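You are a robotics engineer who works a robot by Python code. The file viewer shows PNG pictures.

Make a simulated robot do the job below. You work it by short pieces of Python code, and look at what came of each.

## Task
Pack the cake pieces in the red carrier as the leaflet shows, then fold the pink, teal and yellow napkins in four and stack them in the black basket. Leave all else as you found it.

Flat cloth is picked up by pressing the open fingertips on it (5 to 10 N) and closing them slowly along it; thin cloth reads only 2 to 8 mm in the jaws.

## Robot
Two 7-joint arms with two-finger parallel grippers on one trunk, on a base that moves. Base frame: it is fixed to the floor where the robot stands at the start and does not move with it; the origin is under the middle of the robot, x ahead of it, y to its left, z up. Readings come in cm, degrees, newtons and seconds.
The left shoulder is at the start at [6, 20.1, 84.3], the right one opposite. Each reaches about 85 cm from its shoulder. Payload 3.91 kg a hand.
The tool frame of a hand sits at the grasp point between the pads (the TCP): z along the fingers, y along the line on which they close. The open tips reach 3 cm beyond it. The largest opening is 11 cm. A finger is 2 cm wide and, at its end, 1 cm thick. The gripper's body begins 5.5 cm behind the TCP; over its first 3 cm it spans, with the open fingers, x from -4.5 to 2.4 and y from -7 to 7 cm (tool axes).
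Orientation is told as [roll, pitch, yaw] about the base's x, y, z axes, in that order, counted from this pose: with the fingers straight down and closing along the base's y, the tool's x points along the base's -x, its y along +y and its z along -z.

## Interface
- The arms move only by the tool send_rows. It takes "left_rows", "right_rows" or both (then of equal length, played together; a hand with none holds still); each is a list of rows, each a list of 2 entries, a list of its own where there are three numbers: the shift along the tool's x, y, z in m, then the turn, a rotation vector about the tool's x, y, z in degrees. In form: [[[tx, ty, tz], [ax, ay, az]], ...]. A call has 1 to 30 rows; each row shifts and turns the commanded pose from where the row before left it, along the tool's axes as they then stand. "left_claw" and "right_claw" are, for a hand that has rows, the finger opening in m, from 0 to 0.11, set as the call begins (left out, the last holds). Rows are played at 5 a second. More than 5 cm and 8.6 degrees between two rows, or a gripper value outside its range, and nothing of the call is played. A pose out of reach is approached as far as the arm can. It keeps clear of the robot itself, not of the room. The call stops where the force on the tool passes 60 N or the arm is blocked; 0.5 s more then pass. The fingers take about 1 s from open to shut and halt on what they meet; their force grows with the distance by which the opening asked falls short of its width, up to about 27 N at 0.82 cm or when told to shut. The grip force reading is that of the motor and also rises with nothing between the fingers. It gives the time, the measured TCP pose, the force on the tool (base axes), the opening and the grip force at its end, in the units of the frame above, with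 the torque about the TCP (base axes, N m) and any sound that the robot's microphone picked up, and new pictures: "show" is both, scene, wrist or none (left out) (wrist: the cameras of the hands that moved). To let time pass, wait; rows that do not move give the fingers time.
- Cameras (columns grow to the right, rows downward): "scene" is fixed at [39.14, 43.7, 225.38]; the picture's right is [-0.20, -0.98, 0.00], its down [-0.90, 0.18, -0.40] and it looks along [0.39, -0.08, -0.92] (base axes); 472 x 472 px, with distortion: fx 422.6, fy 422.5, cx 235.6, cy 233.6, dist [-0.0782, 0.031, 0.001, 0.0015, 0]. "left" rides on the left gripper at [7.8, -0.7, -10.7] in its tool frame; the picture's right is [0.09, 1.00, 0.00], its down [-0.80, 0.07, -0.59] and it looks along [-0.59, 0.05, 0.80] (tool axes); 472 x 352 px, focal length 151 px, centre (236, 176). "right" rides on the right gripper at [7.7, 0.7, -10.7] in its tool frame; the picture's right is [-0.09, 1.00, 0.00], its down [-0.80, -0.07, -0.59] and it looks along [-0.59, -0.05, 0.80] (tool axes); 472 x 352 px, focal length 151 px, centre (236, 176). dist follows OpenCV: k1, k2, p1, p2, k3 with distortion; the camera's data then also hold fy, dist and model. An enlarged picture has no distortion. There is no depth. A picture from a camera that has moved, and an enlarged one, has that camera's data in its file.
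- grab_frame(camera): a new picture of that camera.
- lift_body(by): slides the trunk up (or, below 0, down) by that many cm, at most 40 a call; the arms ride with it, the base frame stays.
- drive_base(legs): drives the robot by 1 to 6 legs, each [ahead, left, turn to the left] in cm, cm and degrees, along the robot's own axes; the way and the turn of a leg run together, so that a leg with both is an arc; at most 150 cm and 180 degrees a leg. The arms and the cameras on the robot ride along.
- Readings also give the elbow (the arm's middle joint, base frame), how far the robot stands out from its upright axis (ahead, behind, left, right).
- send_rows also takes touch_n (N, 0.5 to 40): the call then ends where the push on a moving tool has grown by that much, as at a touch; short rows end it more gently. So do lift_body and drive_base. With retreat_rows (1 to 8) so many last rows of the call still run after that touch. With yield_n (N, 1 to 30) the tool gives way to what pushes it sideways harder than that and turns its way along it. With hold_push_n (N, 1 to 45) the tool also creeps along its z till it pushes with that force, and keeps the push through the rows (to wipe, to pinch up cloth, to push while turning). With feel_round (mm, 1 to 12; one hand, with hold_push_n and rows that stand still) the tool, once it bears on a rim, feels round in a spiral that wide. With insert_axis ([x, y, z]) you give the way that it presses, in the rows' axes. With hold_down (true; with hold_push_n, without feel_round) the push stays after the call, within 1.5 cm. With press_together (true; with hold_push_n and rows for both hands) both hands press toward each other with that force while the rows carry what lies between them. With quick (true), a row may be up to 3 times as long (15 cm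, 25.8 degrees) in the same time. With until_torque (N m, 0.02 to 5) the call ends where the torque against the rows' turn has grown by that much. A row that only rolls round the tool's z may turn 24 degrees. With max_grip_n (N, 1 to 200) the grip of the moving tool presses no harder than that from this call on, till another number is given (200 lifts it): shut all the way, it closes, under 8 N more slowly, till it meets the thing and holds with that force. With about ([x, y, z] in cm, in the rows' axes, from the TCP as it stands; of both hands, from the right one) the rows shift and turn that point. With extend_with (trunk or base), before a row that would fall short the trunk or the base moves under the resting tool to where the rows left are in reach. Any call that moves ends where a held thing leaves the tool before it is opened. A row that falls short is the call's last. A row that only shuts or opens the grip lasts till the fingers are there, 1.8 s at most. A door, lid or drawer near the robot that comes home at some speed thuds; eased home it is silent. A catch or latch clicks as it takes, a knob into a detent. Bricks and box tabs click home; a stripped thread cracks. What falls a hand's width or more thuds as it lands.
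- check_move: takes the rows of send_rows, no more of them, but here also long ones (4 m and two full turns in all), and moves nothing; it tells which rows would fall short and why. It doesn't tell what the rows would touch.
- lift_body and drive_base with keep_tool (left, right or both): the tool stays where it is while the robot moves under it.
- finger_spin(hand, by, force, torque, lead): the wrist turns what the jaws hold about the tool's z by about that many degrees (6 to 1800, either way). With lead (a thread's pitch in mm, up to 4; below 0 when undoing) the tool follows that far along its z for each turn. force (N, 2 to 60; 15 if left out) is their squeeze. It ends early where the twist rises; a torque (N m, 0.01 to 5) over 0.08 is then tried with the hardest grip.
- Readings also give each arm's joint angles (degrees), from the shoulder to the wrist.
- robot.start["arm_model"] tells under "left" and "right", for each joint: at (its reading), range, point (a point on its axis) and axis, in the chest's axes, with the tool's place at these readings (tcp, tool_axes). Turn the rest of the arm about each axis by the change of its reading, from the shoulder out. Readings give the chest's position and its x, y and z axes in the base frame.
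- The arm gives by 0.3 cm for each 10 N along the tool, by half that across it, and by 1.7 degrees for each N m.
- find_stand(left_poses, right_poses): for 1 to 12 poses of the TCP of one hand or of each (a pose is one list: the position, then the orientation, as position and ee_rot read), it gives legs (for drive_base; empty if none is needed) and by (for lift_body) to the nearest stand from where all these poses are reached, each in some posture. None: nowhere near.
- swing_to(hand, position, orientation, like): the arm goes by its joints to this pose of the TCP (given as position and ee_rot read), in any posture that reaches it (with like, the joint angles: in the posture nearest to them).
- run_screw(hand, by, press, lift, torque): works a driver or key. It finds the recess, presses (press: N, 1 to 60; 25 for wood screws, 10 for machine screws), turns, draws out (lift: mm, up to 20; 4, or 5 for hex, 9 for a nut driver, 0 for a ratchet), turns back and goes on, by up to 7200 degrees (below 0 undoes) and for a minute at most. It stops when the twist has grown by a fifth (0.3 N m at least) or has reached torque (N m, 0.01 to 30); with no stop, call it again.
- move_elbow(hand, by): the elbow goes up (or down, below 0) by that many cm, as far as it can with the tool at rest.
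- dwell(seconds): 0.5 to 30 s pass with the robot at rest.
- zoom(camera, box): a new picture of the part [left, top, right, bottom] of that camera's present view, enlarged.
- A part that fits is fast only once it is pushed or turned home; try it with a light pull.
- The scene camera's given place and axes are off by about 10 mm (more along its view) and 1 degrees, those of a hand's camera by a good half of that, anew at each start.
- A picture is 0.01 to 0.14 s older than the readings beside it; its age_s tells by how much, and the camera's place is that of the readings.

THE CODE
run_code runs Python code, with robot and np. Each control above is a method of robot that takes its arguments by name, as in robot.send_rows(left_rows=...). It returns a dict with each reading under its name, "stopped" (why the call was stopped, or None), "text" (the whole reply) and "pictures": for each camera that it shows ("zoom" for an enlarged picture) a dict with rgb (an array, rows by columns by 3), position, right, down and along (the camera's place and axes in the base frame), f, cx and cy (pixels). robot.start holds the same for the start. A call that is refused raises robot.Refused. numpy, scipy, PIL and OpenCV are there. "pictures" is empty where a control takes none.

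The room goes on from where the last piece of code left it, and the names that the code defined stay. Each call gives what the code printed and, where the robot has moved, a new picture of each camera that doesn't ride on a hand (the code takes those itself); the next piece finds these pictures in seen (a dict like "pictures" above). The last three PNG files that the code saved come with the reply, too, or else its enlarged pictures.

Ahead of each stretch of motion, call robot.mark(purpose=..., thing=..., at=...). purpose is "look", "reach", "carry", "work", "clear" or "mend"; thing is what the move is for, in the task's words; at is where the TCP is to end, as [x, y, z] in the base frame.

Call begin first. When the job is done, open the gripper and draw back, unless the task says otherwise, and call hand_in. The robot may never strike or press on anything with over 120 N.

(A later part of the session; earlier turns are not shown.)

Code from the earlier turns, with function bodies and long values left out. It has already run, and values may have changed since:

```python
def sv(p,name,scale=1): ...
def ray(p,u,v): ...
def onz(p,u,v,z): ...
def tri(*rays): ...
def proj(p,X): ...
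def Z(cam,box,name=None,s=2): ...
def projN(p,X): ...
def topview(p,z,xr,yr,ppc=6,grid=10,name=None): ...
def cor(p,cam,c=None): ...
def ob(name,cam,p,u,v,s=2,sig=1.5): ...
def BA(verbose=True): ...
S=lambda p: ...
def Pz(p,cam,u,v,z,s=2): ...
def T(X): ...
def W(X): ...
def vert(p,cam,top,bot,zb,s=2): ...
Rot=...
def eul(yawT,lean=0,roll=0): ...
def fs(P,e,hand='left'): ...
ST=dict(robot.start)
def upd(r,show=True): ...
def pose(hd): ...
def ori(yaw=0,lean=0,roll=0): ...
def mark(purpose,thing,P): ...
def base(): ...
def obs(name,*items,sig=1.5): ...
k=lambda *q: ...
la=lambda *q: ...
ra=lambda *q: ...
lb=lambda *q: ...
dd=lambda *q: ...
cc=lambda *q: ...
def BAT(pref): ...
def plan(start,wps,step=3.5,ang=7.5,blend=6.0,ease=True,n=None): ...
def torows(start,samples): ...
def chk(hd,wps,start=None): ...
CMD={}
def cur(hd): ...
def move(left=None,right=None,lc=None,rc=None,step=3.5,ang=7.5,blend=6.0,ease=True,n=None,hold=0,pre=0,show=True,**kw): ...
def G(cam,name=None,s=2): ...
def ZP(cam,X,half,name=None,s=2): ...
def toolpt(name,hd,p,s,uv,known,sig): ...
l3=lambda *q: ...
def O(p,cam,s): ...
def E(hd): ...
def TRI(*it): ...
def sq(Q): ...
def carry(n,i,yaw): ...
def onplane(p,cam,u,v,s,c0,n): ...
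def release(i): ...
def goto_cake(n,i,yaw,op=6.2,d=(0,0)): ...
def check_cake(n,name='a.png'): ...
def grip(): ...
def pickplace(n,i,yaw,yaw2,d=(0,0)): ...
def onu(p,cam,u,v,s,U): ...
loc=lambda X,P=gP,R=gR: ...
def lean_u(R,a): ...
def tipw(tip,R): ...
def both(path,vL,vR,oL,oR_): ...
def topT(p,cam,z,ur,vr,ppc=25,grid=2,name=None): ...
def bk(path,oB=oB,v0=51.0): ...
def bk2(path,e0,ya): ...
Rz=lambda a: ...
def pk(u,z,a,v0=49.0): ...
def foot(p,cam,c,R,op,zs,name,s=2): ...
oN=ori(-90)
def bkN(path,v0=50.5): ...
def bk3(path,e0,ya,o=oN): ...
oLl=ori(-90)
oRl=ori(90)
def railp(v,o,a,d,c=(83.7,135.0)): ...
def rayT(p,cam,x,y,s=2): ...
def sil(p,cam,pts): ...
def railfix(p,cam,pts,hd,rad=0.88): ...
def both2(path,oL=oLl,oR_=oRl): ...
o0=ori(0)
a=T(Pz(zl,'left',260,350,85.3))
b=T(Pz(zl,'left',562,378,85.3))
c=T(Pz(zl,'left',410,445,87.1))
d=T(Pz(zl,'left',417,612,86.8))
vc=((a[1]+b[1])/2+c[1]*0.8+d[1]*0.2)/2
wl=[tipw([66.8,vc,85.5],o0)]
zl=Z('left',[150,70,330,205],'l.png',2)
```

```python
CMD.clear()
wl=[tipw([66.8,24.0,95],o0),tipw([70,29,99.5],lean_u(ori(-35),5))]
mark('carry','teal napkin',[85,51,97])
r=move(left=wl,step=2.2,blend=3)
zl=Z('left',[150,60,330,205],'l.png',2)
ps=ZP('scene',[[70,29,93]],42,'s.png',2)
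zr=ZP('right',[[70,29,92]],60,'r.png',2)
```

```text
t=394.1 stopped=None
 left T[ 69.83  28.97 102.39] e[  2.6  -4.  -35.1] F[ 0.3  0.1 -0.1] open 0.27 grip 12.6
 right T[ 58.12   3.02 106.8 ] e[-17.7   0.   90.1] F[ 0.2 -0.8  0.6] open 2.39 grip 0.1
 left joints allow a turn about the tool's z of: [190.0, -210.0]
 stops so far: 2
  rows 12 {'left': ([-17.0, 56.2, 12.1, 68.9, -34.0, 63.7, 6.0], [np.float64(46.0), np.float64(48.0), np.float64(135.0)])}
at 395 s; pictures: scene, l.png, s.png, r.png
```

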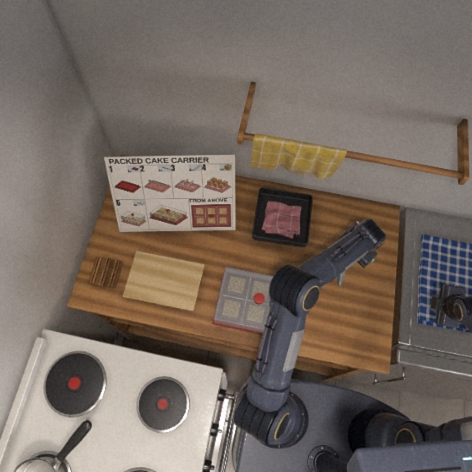

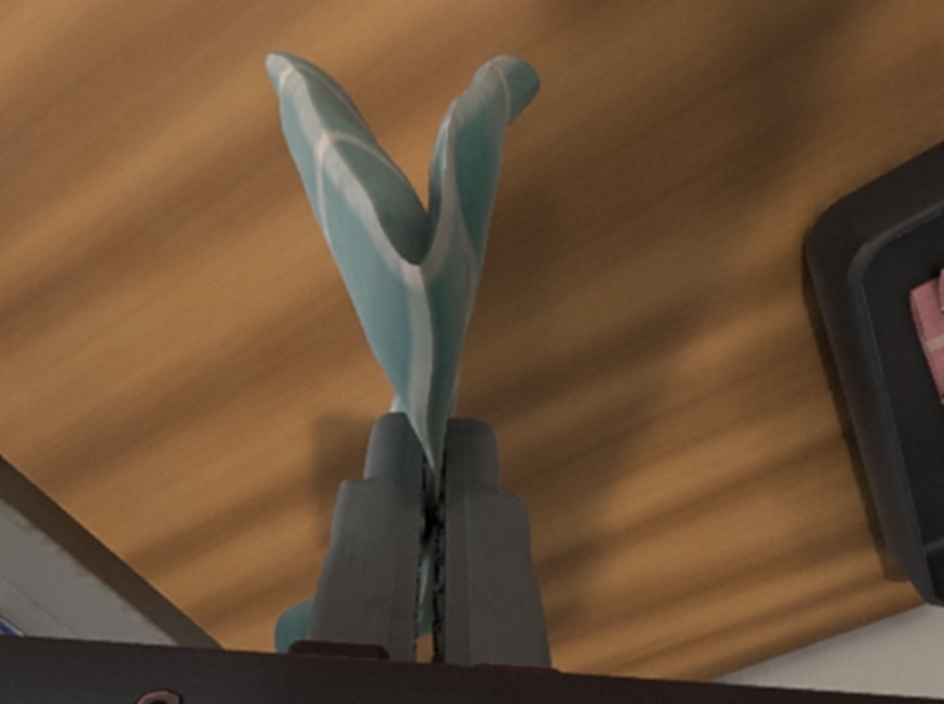

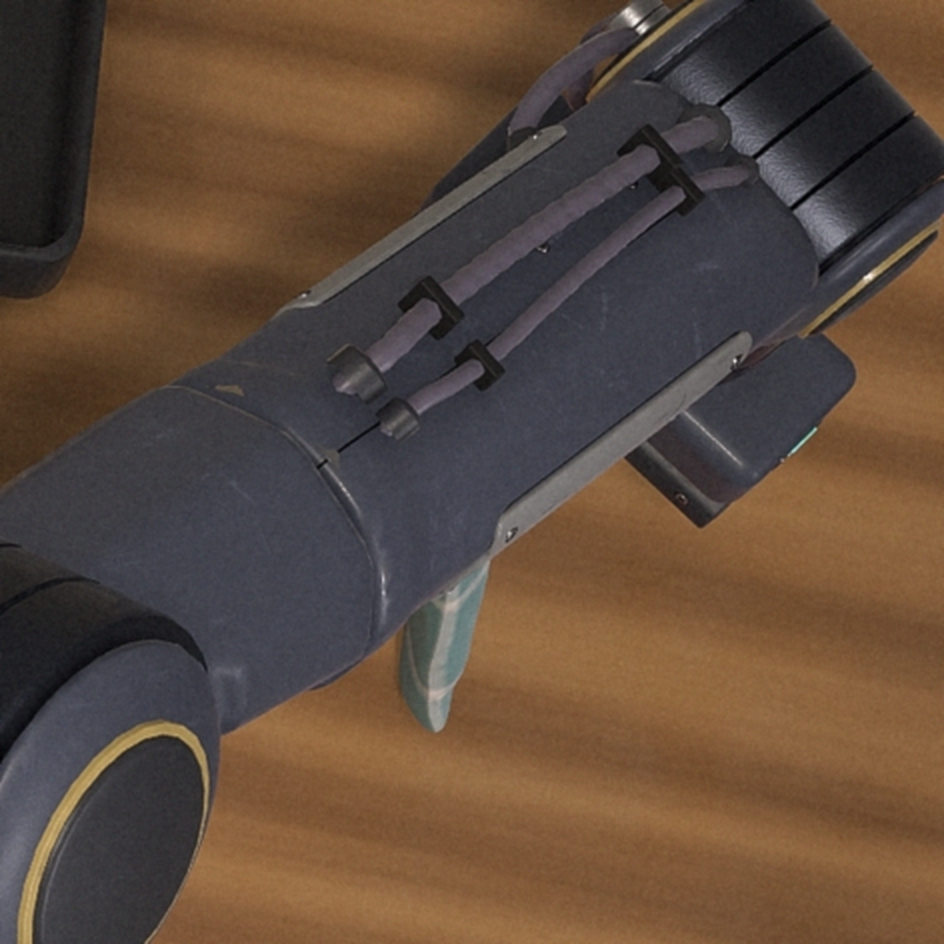

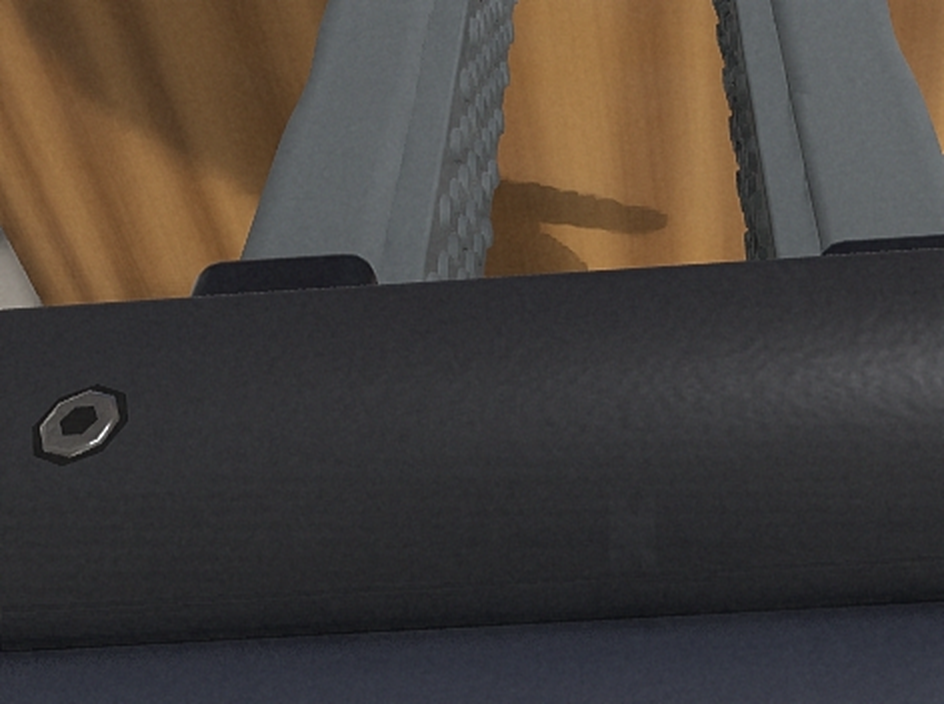

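```python
wl=[tipw([80,44,101],lean_u(ori(-75),22)),tipw([87.5,51.2,99.0],lean_u(oN,36))]
chk('left',wl)
r=move(left=wl,step=3.0,blend=6)
zl=Z('left',[150,50,330,205],'l.png',2)
ps=ZP('scene',[[87,51,92]],38,'s.png',2)
```

```text
every row is in reach
t=398.0 stopped=None
 left T[ 85.86  51.27 101.22] e[ 36.   -0.2 -90.3] F[0.1 0.  0.1] open 0.27 grip 12.7
 right T[ 58.12   3.08 106.82] e[-17.7   0.   90.1] F[ 0.  -0.9  0.4] open 2.39 grip 0.0
 left joints allow a turn about the tool's z of: [120.0, -300.0]
 stops so far: 2
  rows 12 {'left': ([9.3, 55.5, 15.7, 64.7, -54.8, 32.0, -60.8], [np.float64(46.0), np.float64(60.0), np.float64(131.0)])}
at 398 s; pictures: scene, l.png, s.png
```

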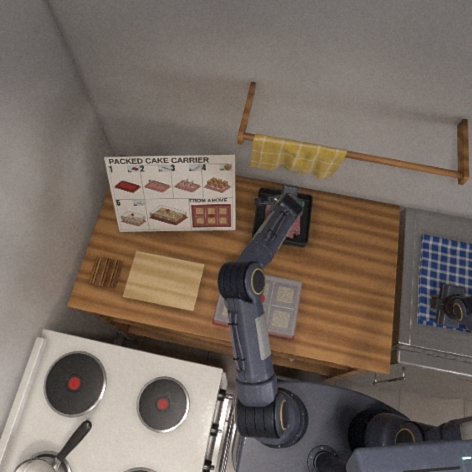

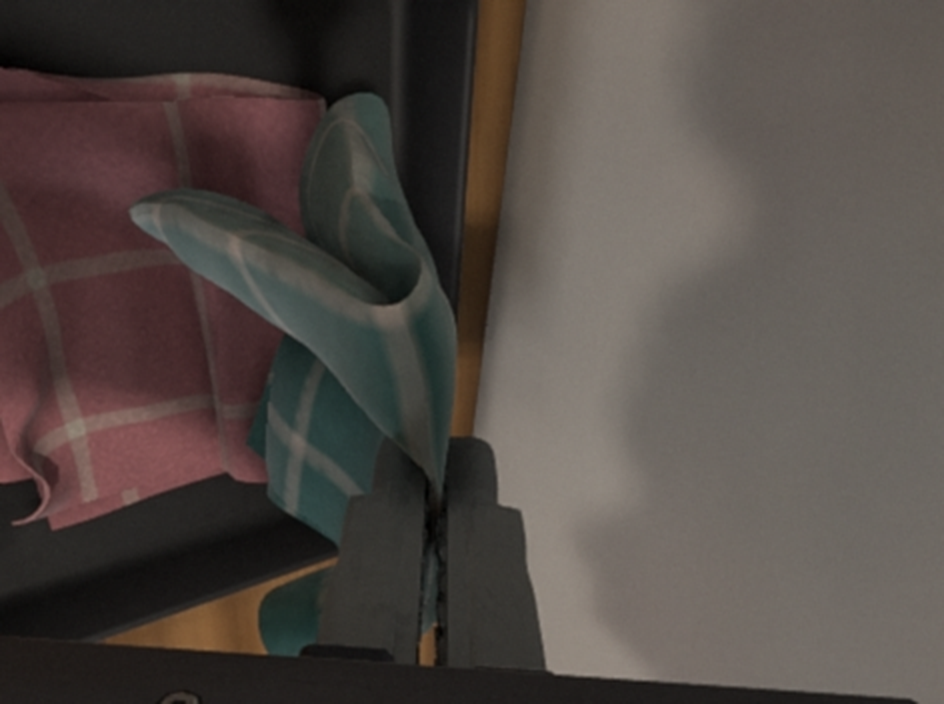

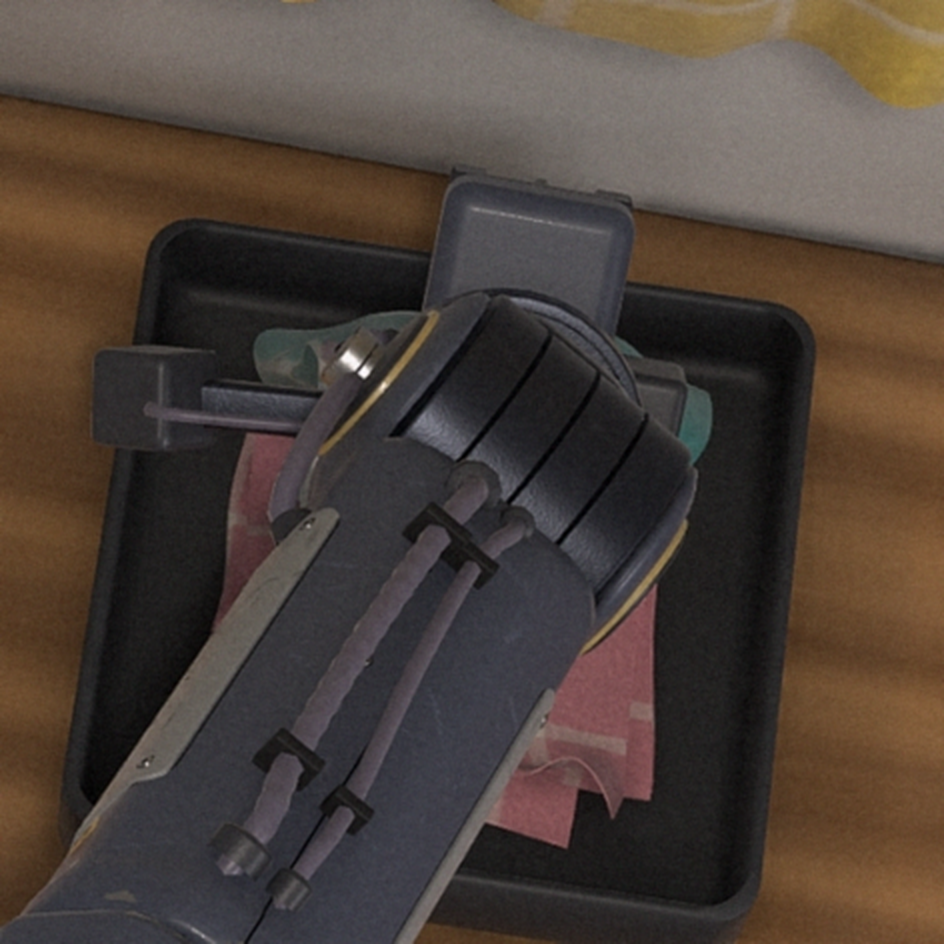

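```python
for z in (89.5,90.5,91.5,92.5): print(z,[np.round(T(Pz(zl,'left',*q,z)),1) for q in [(130,212),(250,440),(283,335),(372,95)]])
print(TRI(('left',zl,2,(372,97)),('scene',ps,2,(262,338))))
Z('left',[160,70,260,170],'l.png',2)
```

```text
89.5 [array([84.2, 55. , 89.5]), array([86.8, 48. , 89.5]), array([88.2, 51.4, 89.5]), array([91.3, 57.8, 89.5])]
90.5 [array([84. , 55.2, 90.5]), array([86.5, 48.5, 90.5]), array([87.8, 51.7, 90.5]), array([90.7, 57.9, 90.5])]
91.5 [array([83.7, 55.3, 91.5]), array([86.1, 49.1, 91.5]), array([87.3, 52.1, 91.5]), array([90.1, 57.9, 91.5])]
92.5 [array([83.5, 55.5, 92.5]), array([85.7, 49.6, 92.5]), array([86.9, 52.5, 92.5]), array([89.5, 58. , 92.5])]
(array([91.67, 57.78, 88.99]), array([0.05, 0.05]))
at 398 s; pictures: l.png
```

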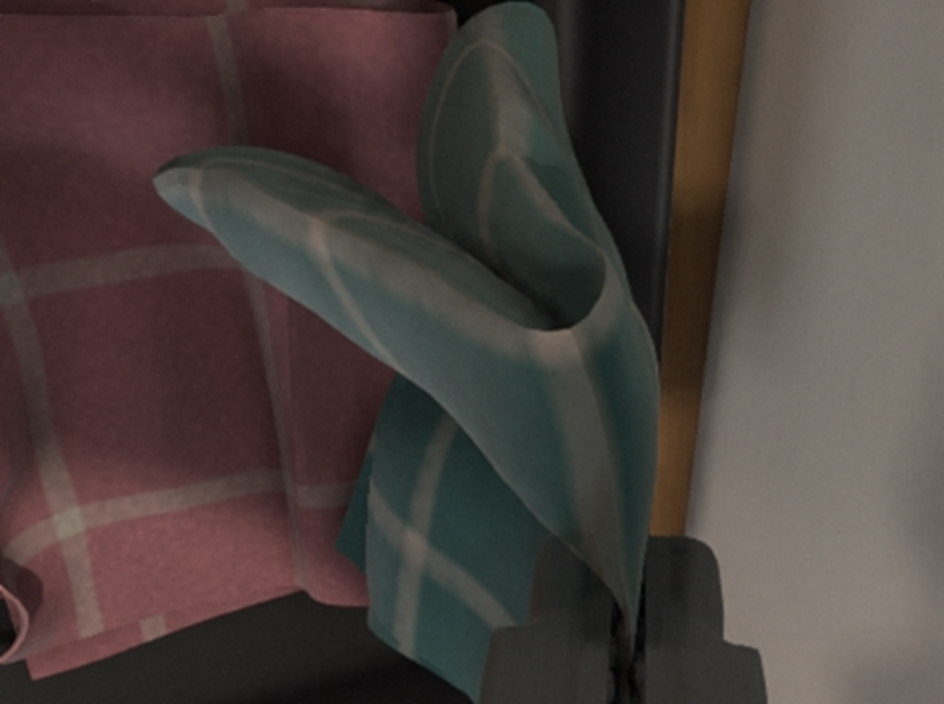

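```python
def bkT(path,v0=51.3): return [tipw([u,v0,z],lean_u(oN,a)) for u,z,a in path]
wl=bkT([(92,100.6,42),(96.8,100.2,48),(96.4,97.6,48)])
chk('left',wl)
r=move(left=wl,step=2.2,blend=2)
zl=Z('left',[130,50,330,205],'l.png',2)
ps=ZP('scene',[[90,51,92]],38,'s.png',2)
```

```text
every row is in reach
t=400.4 stopped=None
 left T[94.29 51.22 99.33] e[ 47.6  -0.3 -90.4] F[0.5 0.  0.1] open 0.27 grip 12.9
 right T[ 58.12   3.07 106.82] e[-17.7   0.   90.1] F[-0.  -1.   0.5] open 2.39 grip 0.0
 left joints allow a turn about the tool's z of: [110.0, -290.0]
 stops so far: 2
  rows 8 {'left': ([8.2, 69.4, 15.1, 44.6, -56.4, 24.0, -64.3], [np.float64(50.0), np.float64(57.0), np.float64(124.0)])}
at 401 s; pictures: scene, l.png, s.png
```

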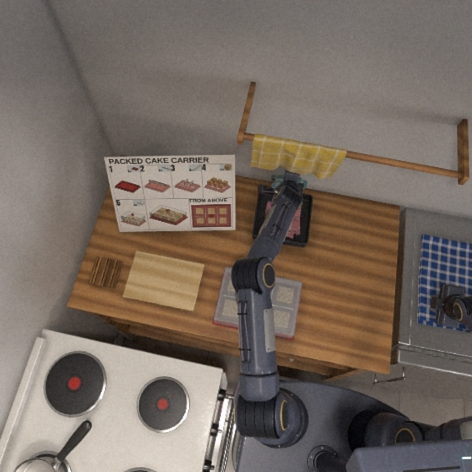

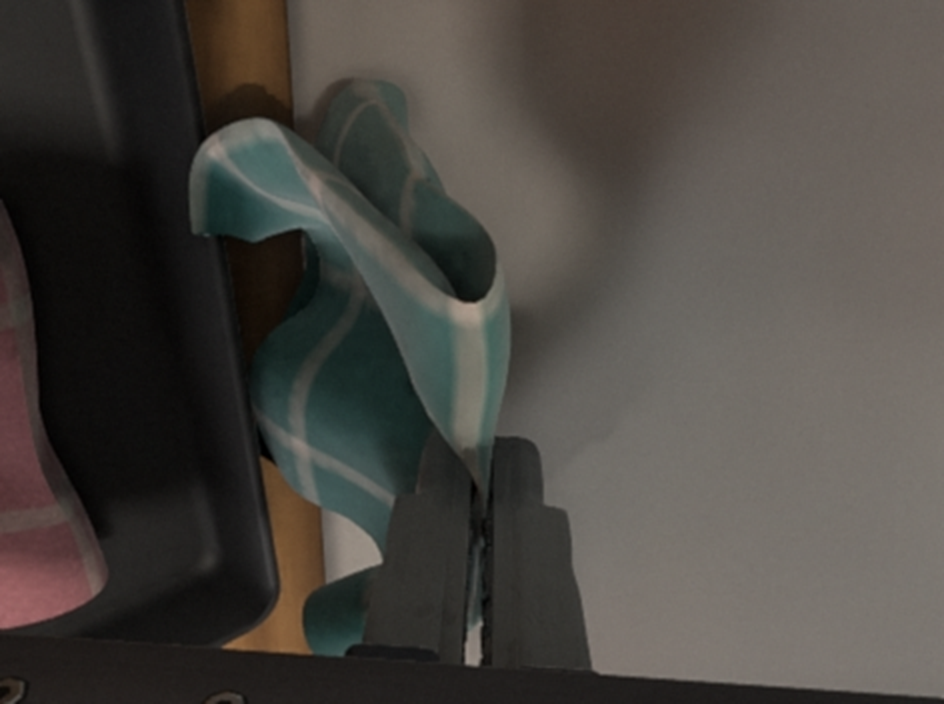

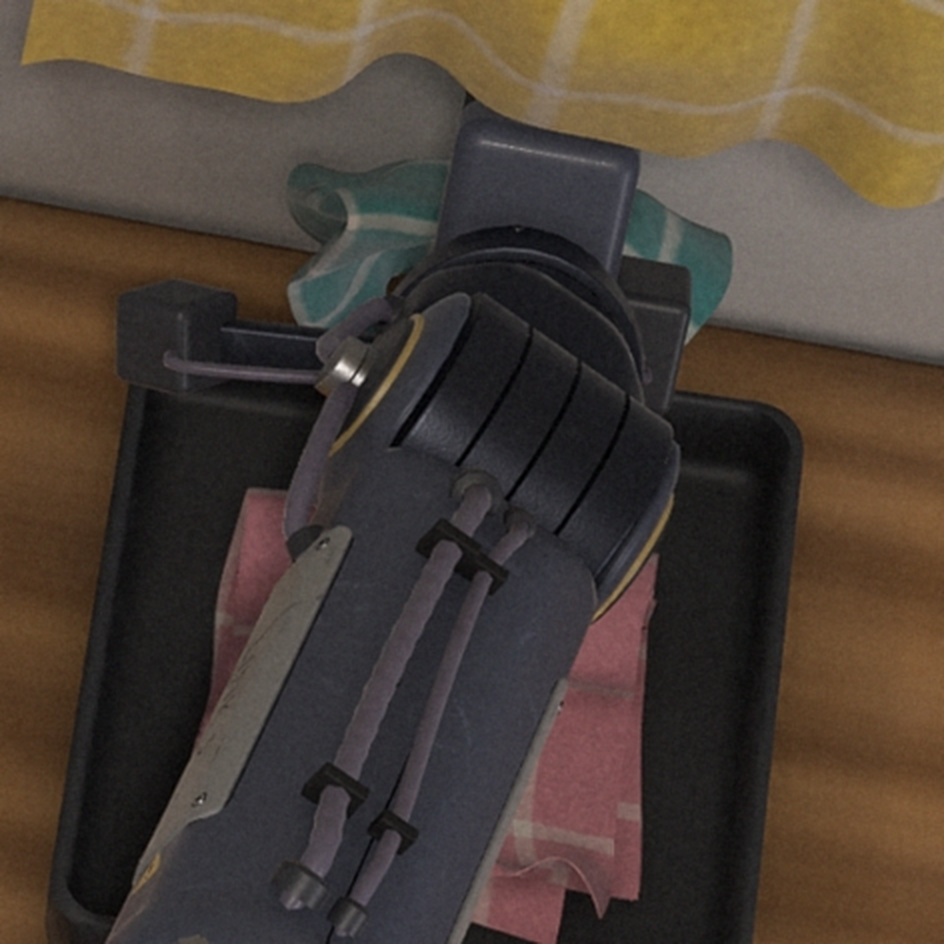

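```python
wl=bkT([(93.5,97.2,48),(89.5,94.6,47)])
r=move(left=wl,step=1.6,blend=2)
zl=Z('left',[150,50,330,205],'l.png',2)
ps=ZP('scene',[[90,51,92]],38,'s.png',2)
```

```text
t=402.4 stopped=None
 left T[87.46 51.34 96.45] e[ 46.9  -0.3 -90.3] F[ 0.6  0.1 -0.4] open 0.27 grip 13.1
 right T[ 58.12   3.06 106.81] e[-17.7   0.   90.1] F[ 0.2 -0.9  0.4] open 2.39 grip 0.0
 left joints allow a turn about the tool's z of: [140.0, -330.0]
 stops so far: 2
  rows 7 {'left': ([0.5, 60.2, -6.9, 68.8, -67.8, 6.9, -35.2], [np.float64(48.0), np.float64(55.0), np.float64(130.0)])}
at 403 s; pictures: scene, l.png, s.png
```

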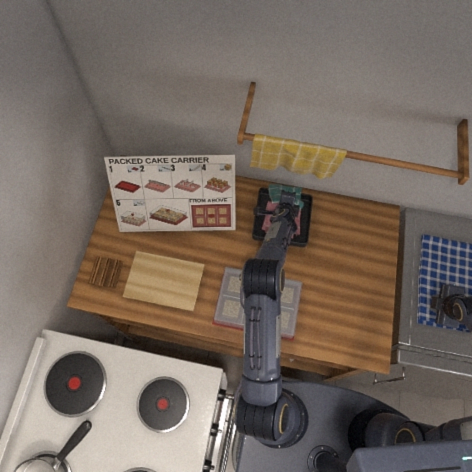

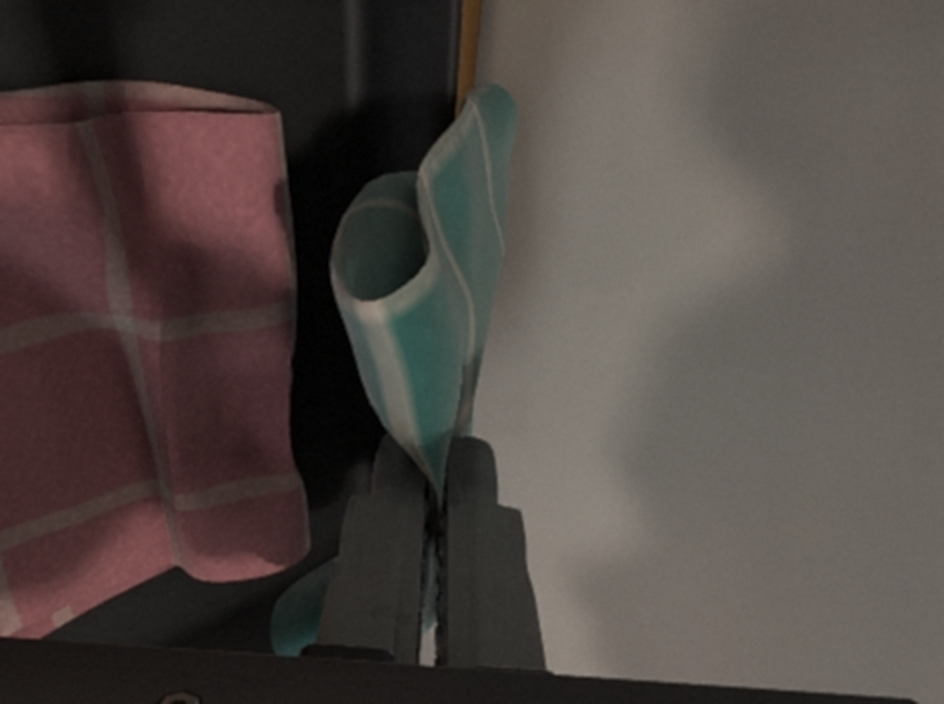

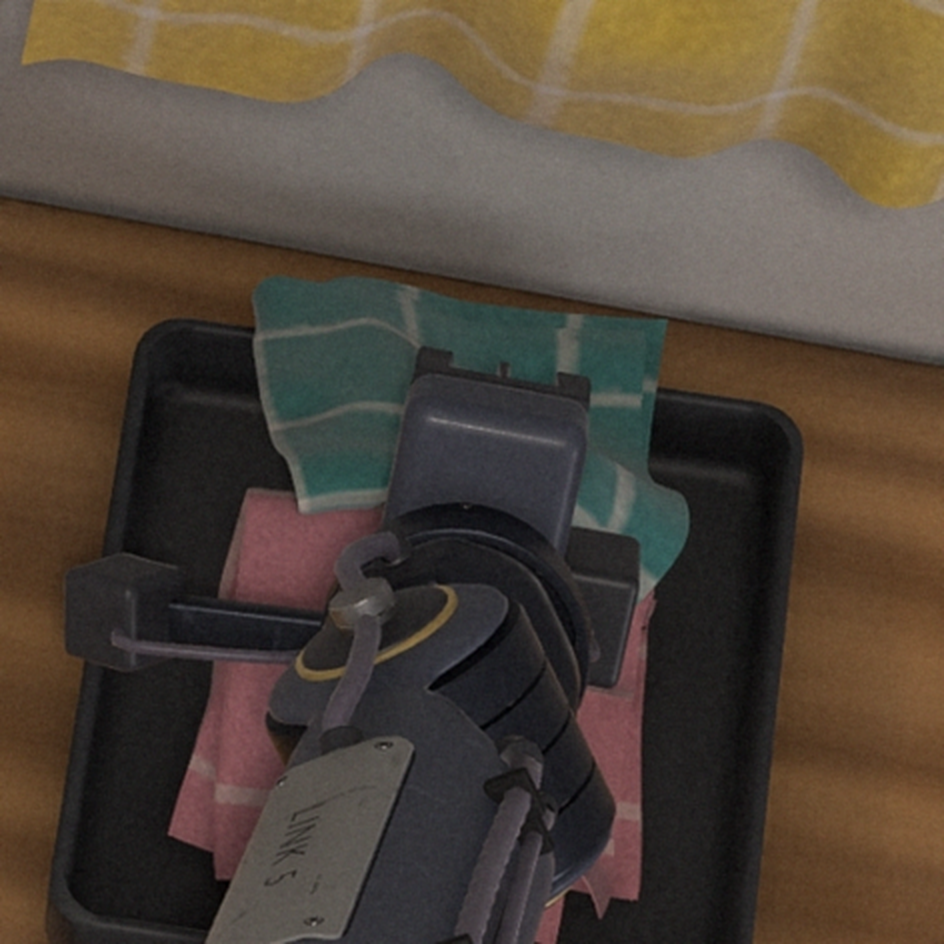

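```python
wl=bkT([(85.8,91.0,46),(82.7,88.1,45)])
chk('left',wl)
r=move(left=wl,step=1.6,blend=2)
zl=Z('left',[130,50,330,205],'l.png',2)
ps=ZP('scene',[[87,51,90]],36,'s.png',2)
```

```text
every row is in reach
t=404.6 stopped=None
 left T[80.65 51.27 90.07] e[ 44.7  -0.3 -90.3] F[ 0.6 -0.2  0.2] open 0.27 grip 13.3
 right T[ 58.12   3.05 106.81] e[-17.7   0.   90.1] F[ 0.4 -0.8  0.2] open 2.39 grip 0.0
 left joints allow a turn about the tool's z of: [200.0, -360.0]
 stops so far: 2
  rows 8 {'left': ([-19.2, 69.1, -42.7, 84.2, -46.7, -18.4, -30.2], [np.float64(49.0), np.float64(43.0), np.float64(129.0)])}
at 405 s; pictures: scene, l.png, s.png
```

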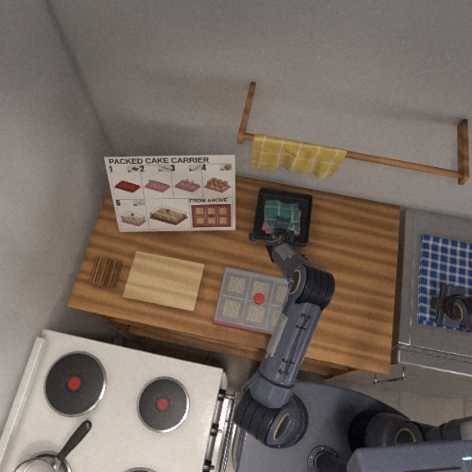

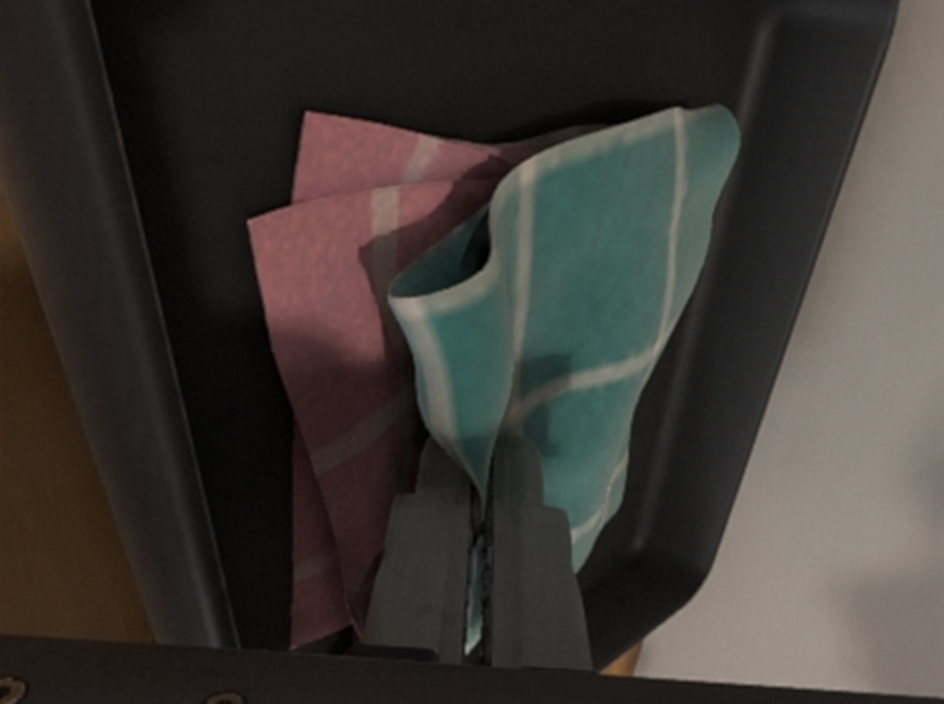

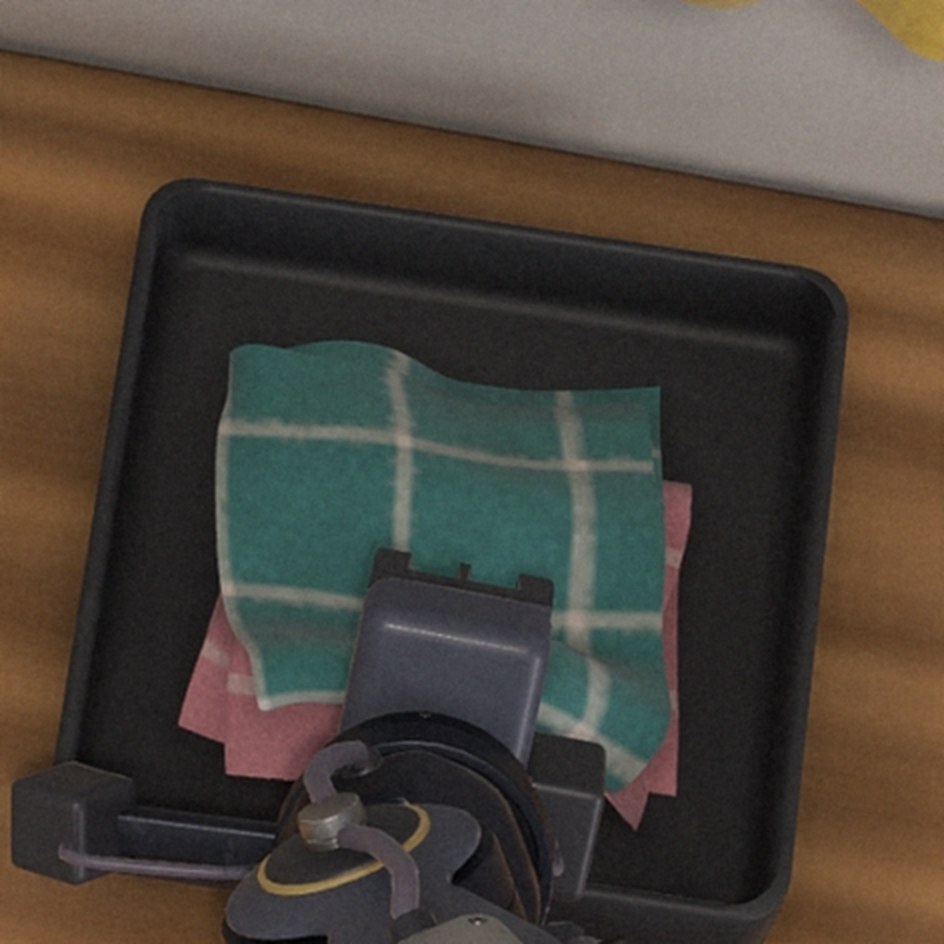

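```python
wl=bkT([(79.8,90.5,43),(76.5,96.5,32)])
mark('clear','teal napkin',wl[-1][0])
r=move(left=wl,lc=1.8,pre=3,step=1.8,blend=2)
zl=Z('left',[150,50,330,205],'l.png',2)
ps=ZP('scene',[[86,51,89]],32,'s.png',2)
im=topT(zl,'left',87.0,(76,97),(40,62),ppc=40,grid=1,name='t.png')
```

```text
t=407.7 stopped=None
 left T[75.01 51.33 98.94] e[ 31.9  -0.2 -90.1] F[0.3 0.1 0. ] open 1.76 grip 0.0
 right T[ 58.13   3.08 106.81] e[-17.7   0.   90.1] F[ 0.1 -0.9  0.2] open 2.39 grip 0.0
 left joints allow a turn about the tool's z of: [130.0, -320.0]
 stops so far: 2
  rows 11 {'left': ([6.0, 43.0, 5.3, 91.7, -61.3, 21.4, -45.1], [np.float64(42.0), np.float64(60.0), np.float64(137.0)])}
at 408 s; pictures: scene, l.png, s.png, t.png
```

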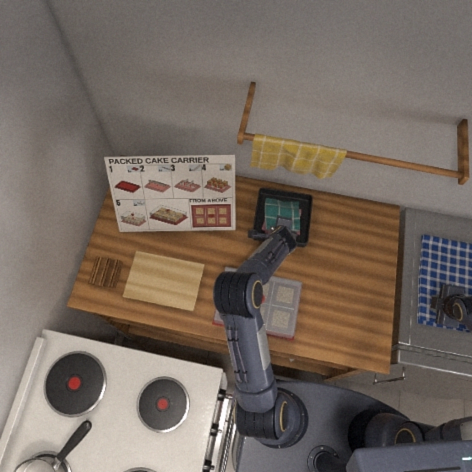

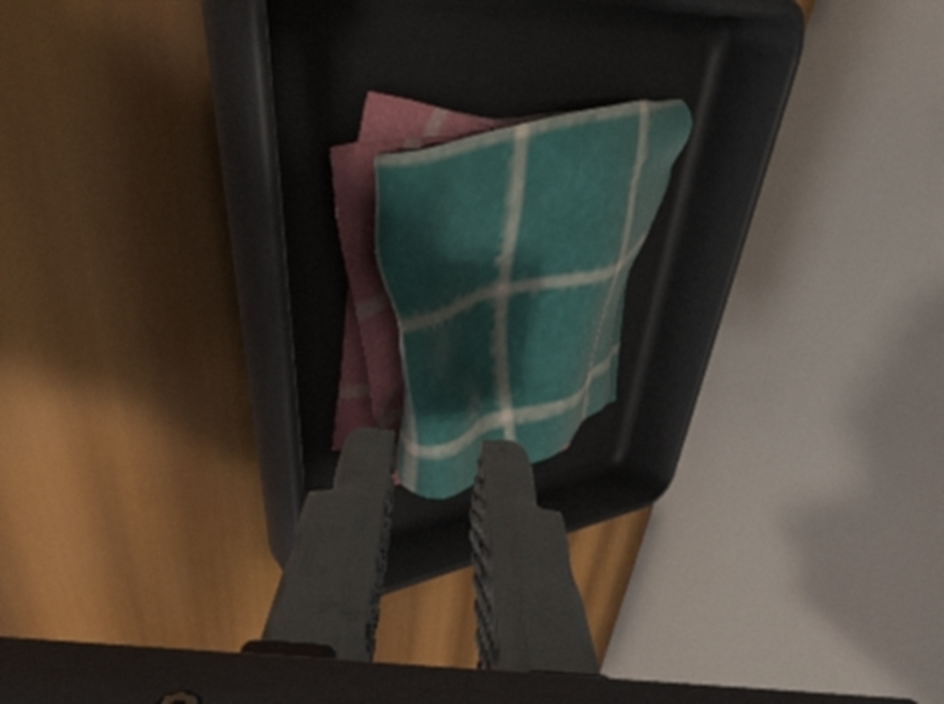

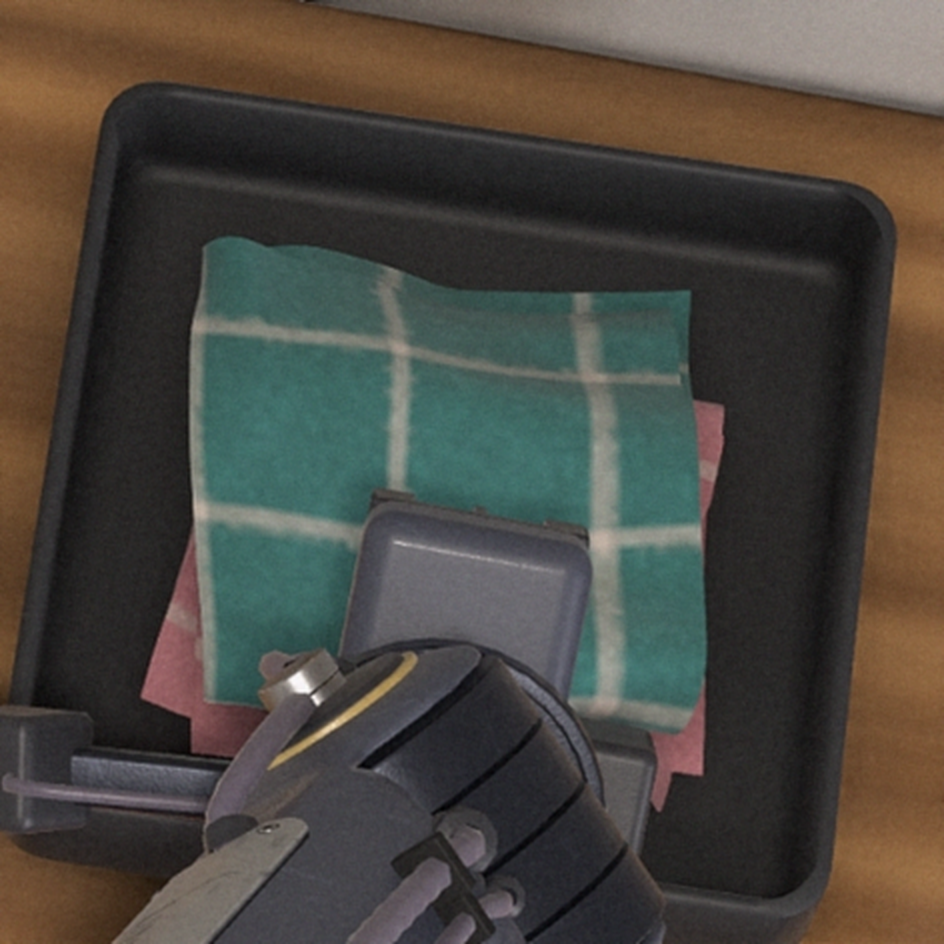

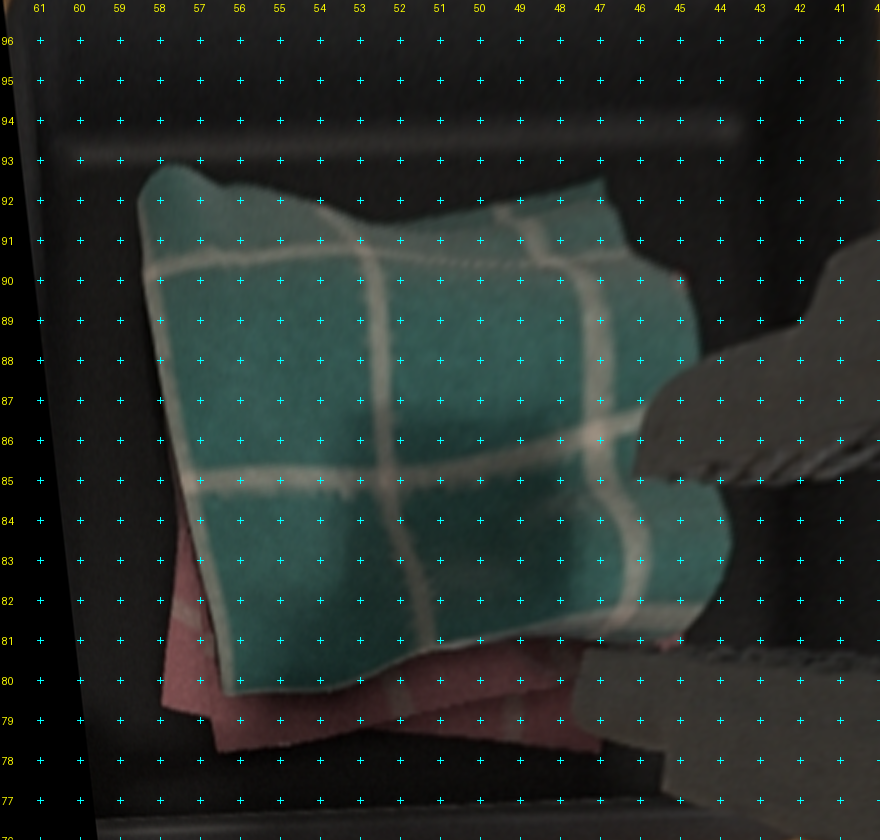

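```python
py=ZP('scene',[[83.7,36,135],[83.7,68,135],[82,52,122]],30)
for q in [(172,362),(237,372),(364,389),(484,407),(604,426),(730,446),(790,455)]:
    print(np.round(onu(py,'scene',*q,2,83.2),2))
def railq(v,o,a,d,c,tilt=0):
    R0=lean_u(o,a);R=R0*Rot.from_euler('y',tilt,degrees=True)
    return tipw(np.array([c[0],v,c[1]])+d*R0.apply([0,0,1]),R)
cY=(83.68,135.03)
for a,t in ((55,-10),(55,-16),(60,-10),(50,-20)):
    print(a,t);chk('right',[tipw([66,22,122],lean_u(oRl,40)),railq(40,oRl,a,-9,cY,t),railq(43.1,oRl,a,-4.5,cY,t),railq(43.1,oRl,a,1.2,cY,t),railq(43.1,oRl,a,-2,cY,t),railq(43.1,oRl,a,-7,cY,t)])
chk('left',[tipw([70,55,118],lean_u(oLl,42)),railq(60.3,oLl,52,-9,cY),railq(60.3,oLl,52,-4.5,cY),railq(60.3,oLl,52,1.2,cY)])
```

```text
[ 83.2   63.55 135.63]
[ 83.2   61.01 135.71]
[ 83.2   56.12 136.02]
[ 83.2   51.53 136.18]
[ 83.2   46.96 136.28]
[ 83.2   42.21 136.39]
[ 83.2   39.97 136.47]
55 -10
every row is in reach
55 -16
every row is in reach
60 -10
every row is in reach
50 -20
every row is in reach
every row is in reach
at 408 s; pictures: scene, 731_zoom.png
```

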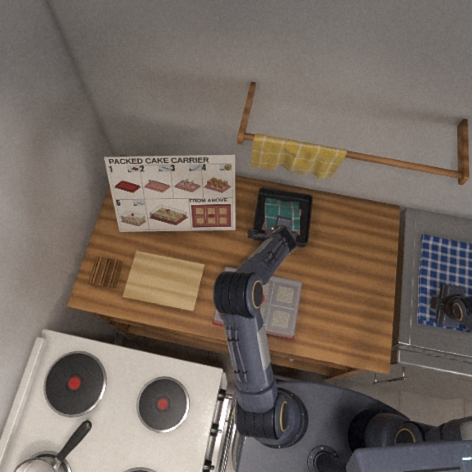

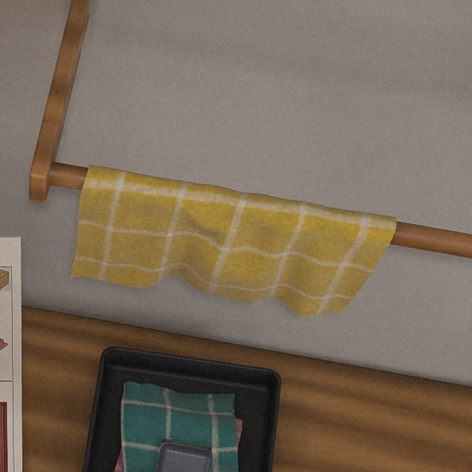

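```python
aL,aR,tR=48,54,-14
wl=[tipw([71,55,118],lean_u(oLl,40)),tipw([75,60,136.5],lean_u(oLl,aL)),railq(60.2,oLl,aL,-4.2,cY)]
wr=[tipw([65,20,122],lean_u(oRl,38)),tipw([73.5,39,137],railq(0,oRl,aR,0,cY,tR)[1]),railq(43.3-1.0,oRl,aR,-4.2,cY,tR)]
chk('left',wl);chk('right',wr)
mark('reach','yellow napkin',wl[-1][0])
r=move(left=wl,right=wr,lc=3.4,rc=3.4,step=3.8,max_grip_n=15)
zl=Z('left',[170,55,300,200],'l.png',2);zr=Z('right',[175,60,305,205],'r.png',2)
```

```text
every row is in reach
every row is in reach
t=412.5 stopped=None
 left T[ 78.65  60.33 139.64] e[ 47.5  -0.1 -90.3] F[0.3 0.  0. ] open 3.37 grip 0.1
 right T[ 77.75  41.53 139.26] e[-55.   -8.2 101.5] F[ 0.6 -0.7  0.5] open 3.38 grip 0.0
 left joints allow a turn about the tool's z of: [90.0, -270.0]
 right joints allow a turn about the tool's z of: [230.0, -120.0]
 stops so far: 2
  rows 18 {'left': ([8.3, 27.6, 24.5, 43.8, -34.6, 64.7, -88.4], [np.float64(34.0), np.float64(61.0), np.float64(142.0)]), 'right': ([-38.5, 52.4, 14.1, 30.6, -49.2, 60.7, -53.9], [np.float64(40.0), np.float64(17.0), np.float64(140.0)])}
at 413 s; pictures: scene, l.png, r.png
```

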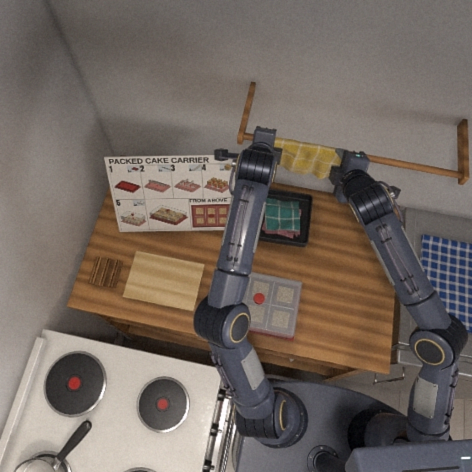

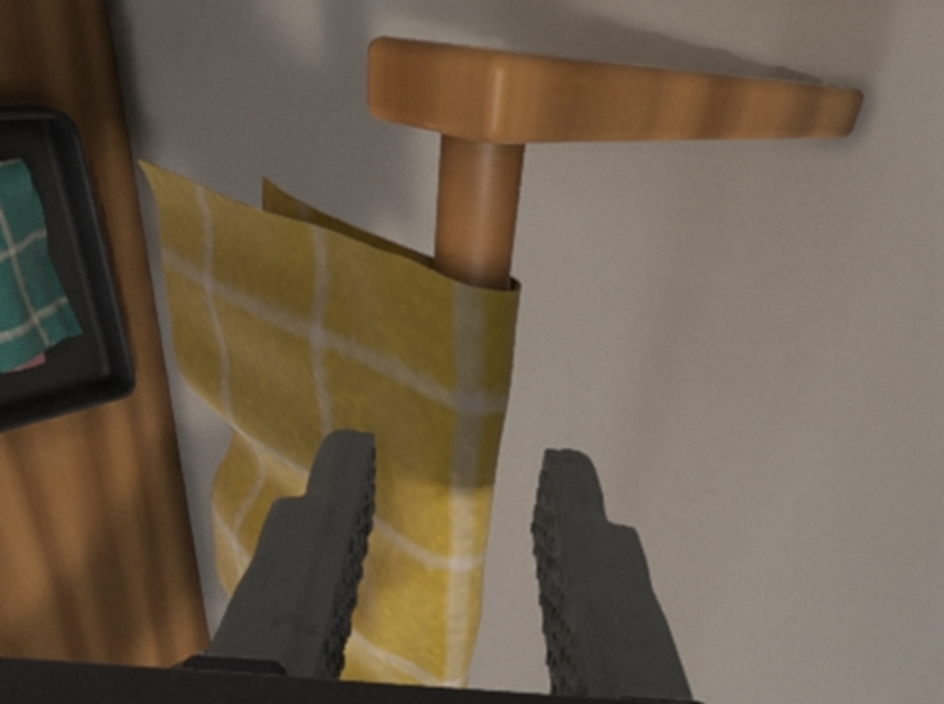

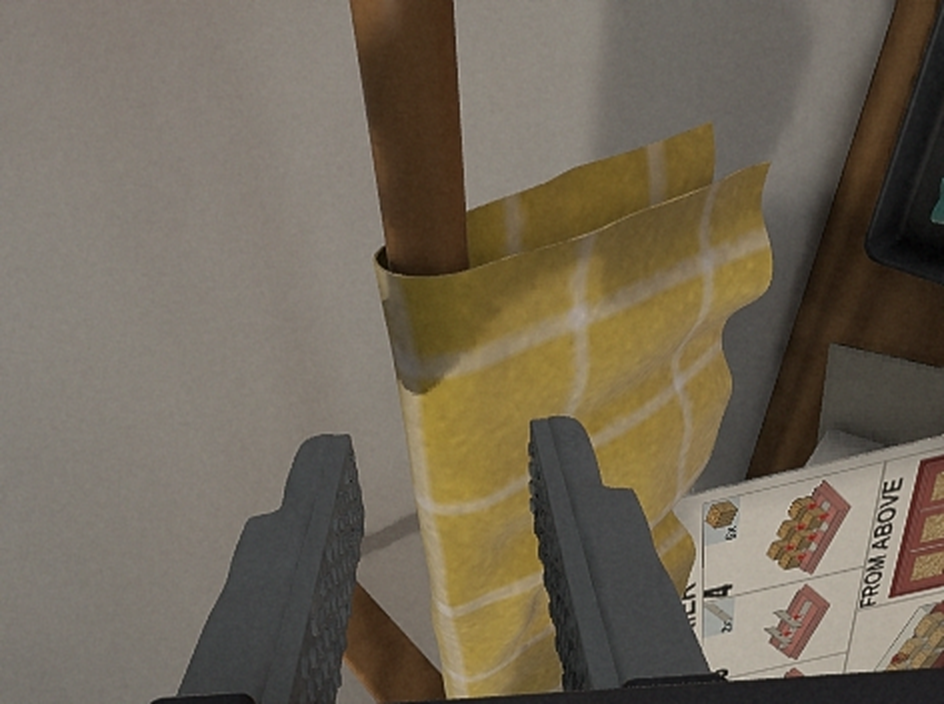

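```python
print(railfix(zl,'left',[(441,145),(434,250),(523,150),(512,275)],'left'))
print(railfix(zr,'right',[(350,10),(387,240),(454,10),(467,230)],'right'))
print(sil(zl,'left',[(441,145),(434,250),(523,150),(512,275)]),sil(zr,'right',[(350,10),(387,240),(454,10),(467,230)]))
print(sil(py,'scene',[(135,331),(128,374),(840,452),(832,496)]))
print(E('left'),E('right'),ST['trunk travel left (down, up)'])
```

```text
(array([ 83.58, 135.15]), array([0.03, 0.02, 6.67]))
(array([ 83.69, 134.97]), array([1.78, 0.  , 7.11]))
[(array([ 70.23, 146.82]), np.float64(46.038000252837115)), (array([ 70.23, 146.82]), np.float64(45.963101388095346)), (array([ 70.23, 146.82]), np.float64(51.5643927985286)), (array([ 70.23, 146.82]), np.float64(51.81351857311006))] [(array([ 70.72, 143.57]), np.float64(59.791542136742436)), (array([ 70.72, 143.57]), np.float64(59.571574785699354)), (array([ 70.72, 143.57]), np.float64(53.194956360469874)), (array([ 70.72, 143.57]), np.float64(53.20533980398732))]
[(array([ 19.26, 226.29]), np.float64(35.66459791883541)), (array([ 19.26, 226.29]), np.float64(34.821315312383845)), (array([ 19.26, 226.29]), np.float64(35.66244076537021)), (array([ 19.26, 226.29]), np.float64(34.81220001941153))]
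(array([ 78.65,  60.33, 139.64]), array([ 47.5,  -0.1, -90.3])) (array([ 77.75,  41.53, 139.26]), array([-55. ,  -8.2, 101.5])) [-58.8, 0.2]
at 413 s; pictures: none, as the robot has not moved
```

```python
cL=(83.68,135.06);cR=np.array([83.75,135.05])
nR=np.array([np.cos(np.radians(aR)),np.sin(np.radians(aR))])
wl=[railq(60.2,oLl,aL,-1.5,cL),railq(60.2,oLl,aL,1.1,cL)]
wr=[railq(43.0,oRl,aR,-1.5,cR,tR),railq(43.2,oRl,aR,0.35,cR+0.2*nR,tR)]
mark('reach','yellow napkin',wl[-1][0])
r=move(left=wl,right=wr,lc=3.2,rc=3.0,step=1.6,blend=1,show=False)
F0={h:np.array(ST[h+'_contact_force'],float) for h in('left','right')}
Z('right',[180,90,300,205],'r0.png',2)
r=move(right=[railq(43.2,oRl,aR,0.4,cR+0.62*nR,tR),railq(43.2,oRl,aR,1.25,cR+0.62*nR,tR)],n=5,ease=False,blend=0.05)
print(np.round(pose('right')[1].inv().apply(T(np.array(ST['right_contact_force'],float)-F0['right'])),2))
Z('left',[175,85,295,200],'l.png',2);Z('right',[180,90,300,205],'r.png',2)
```

```text
t=416.3 stopped=None
 left T[ 82.53  60.31 136.11] e[ 47.5  -0.1 -90.3] F[ 0.8  0.4 -0.3] open 3.37 grip 0.0
 right T[ 82.54  42.4  136.49] e[-54.9  -8.3 101.6] F[-2.4 -1.1 -1.8] open 3.04 grip 1.9
 right joints allow a turn about the tool's z of: [230.0, -100.0]
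 stops so far: 2
  rows 5 {'right': ([-39.1, 69.6, 15.5, 1.1, -46.0, 66.9, -66.8], [np.float64(43.0), np.float64(23.0), np.float64(132.0)])}
[ 0.13  3.27 -0.99]
at 417 s; pictures: scene, r0.png, l.png, r.png
```

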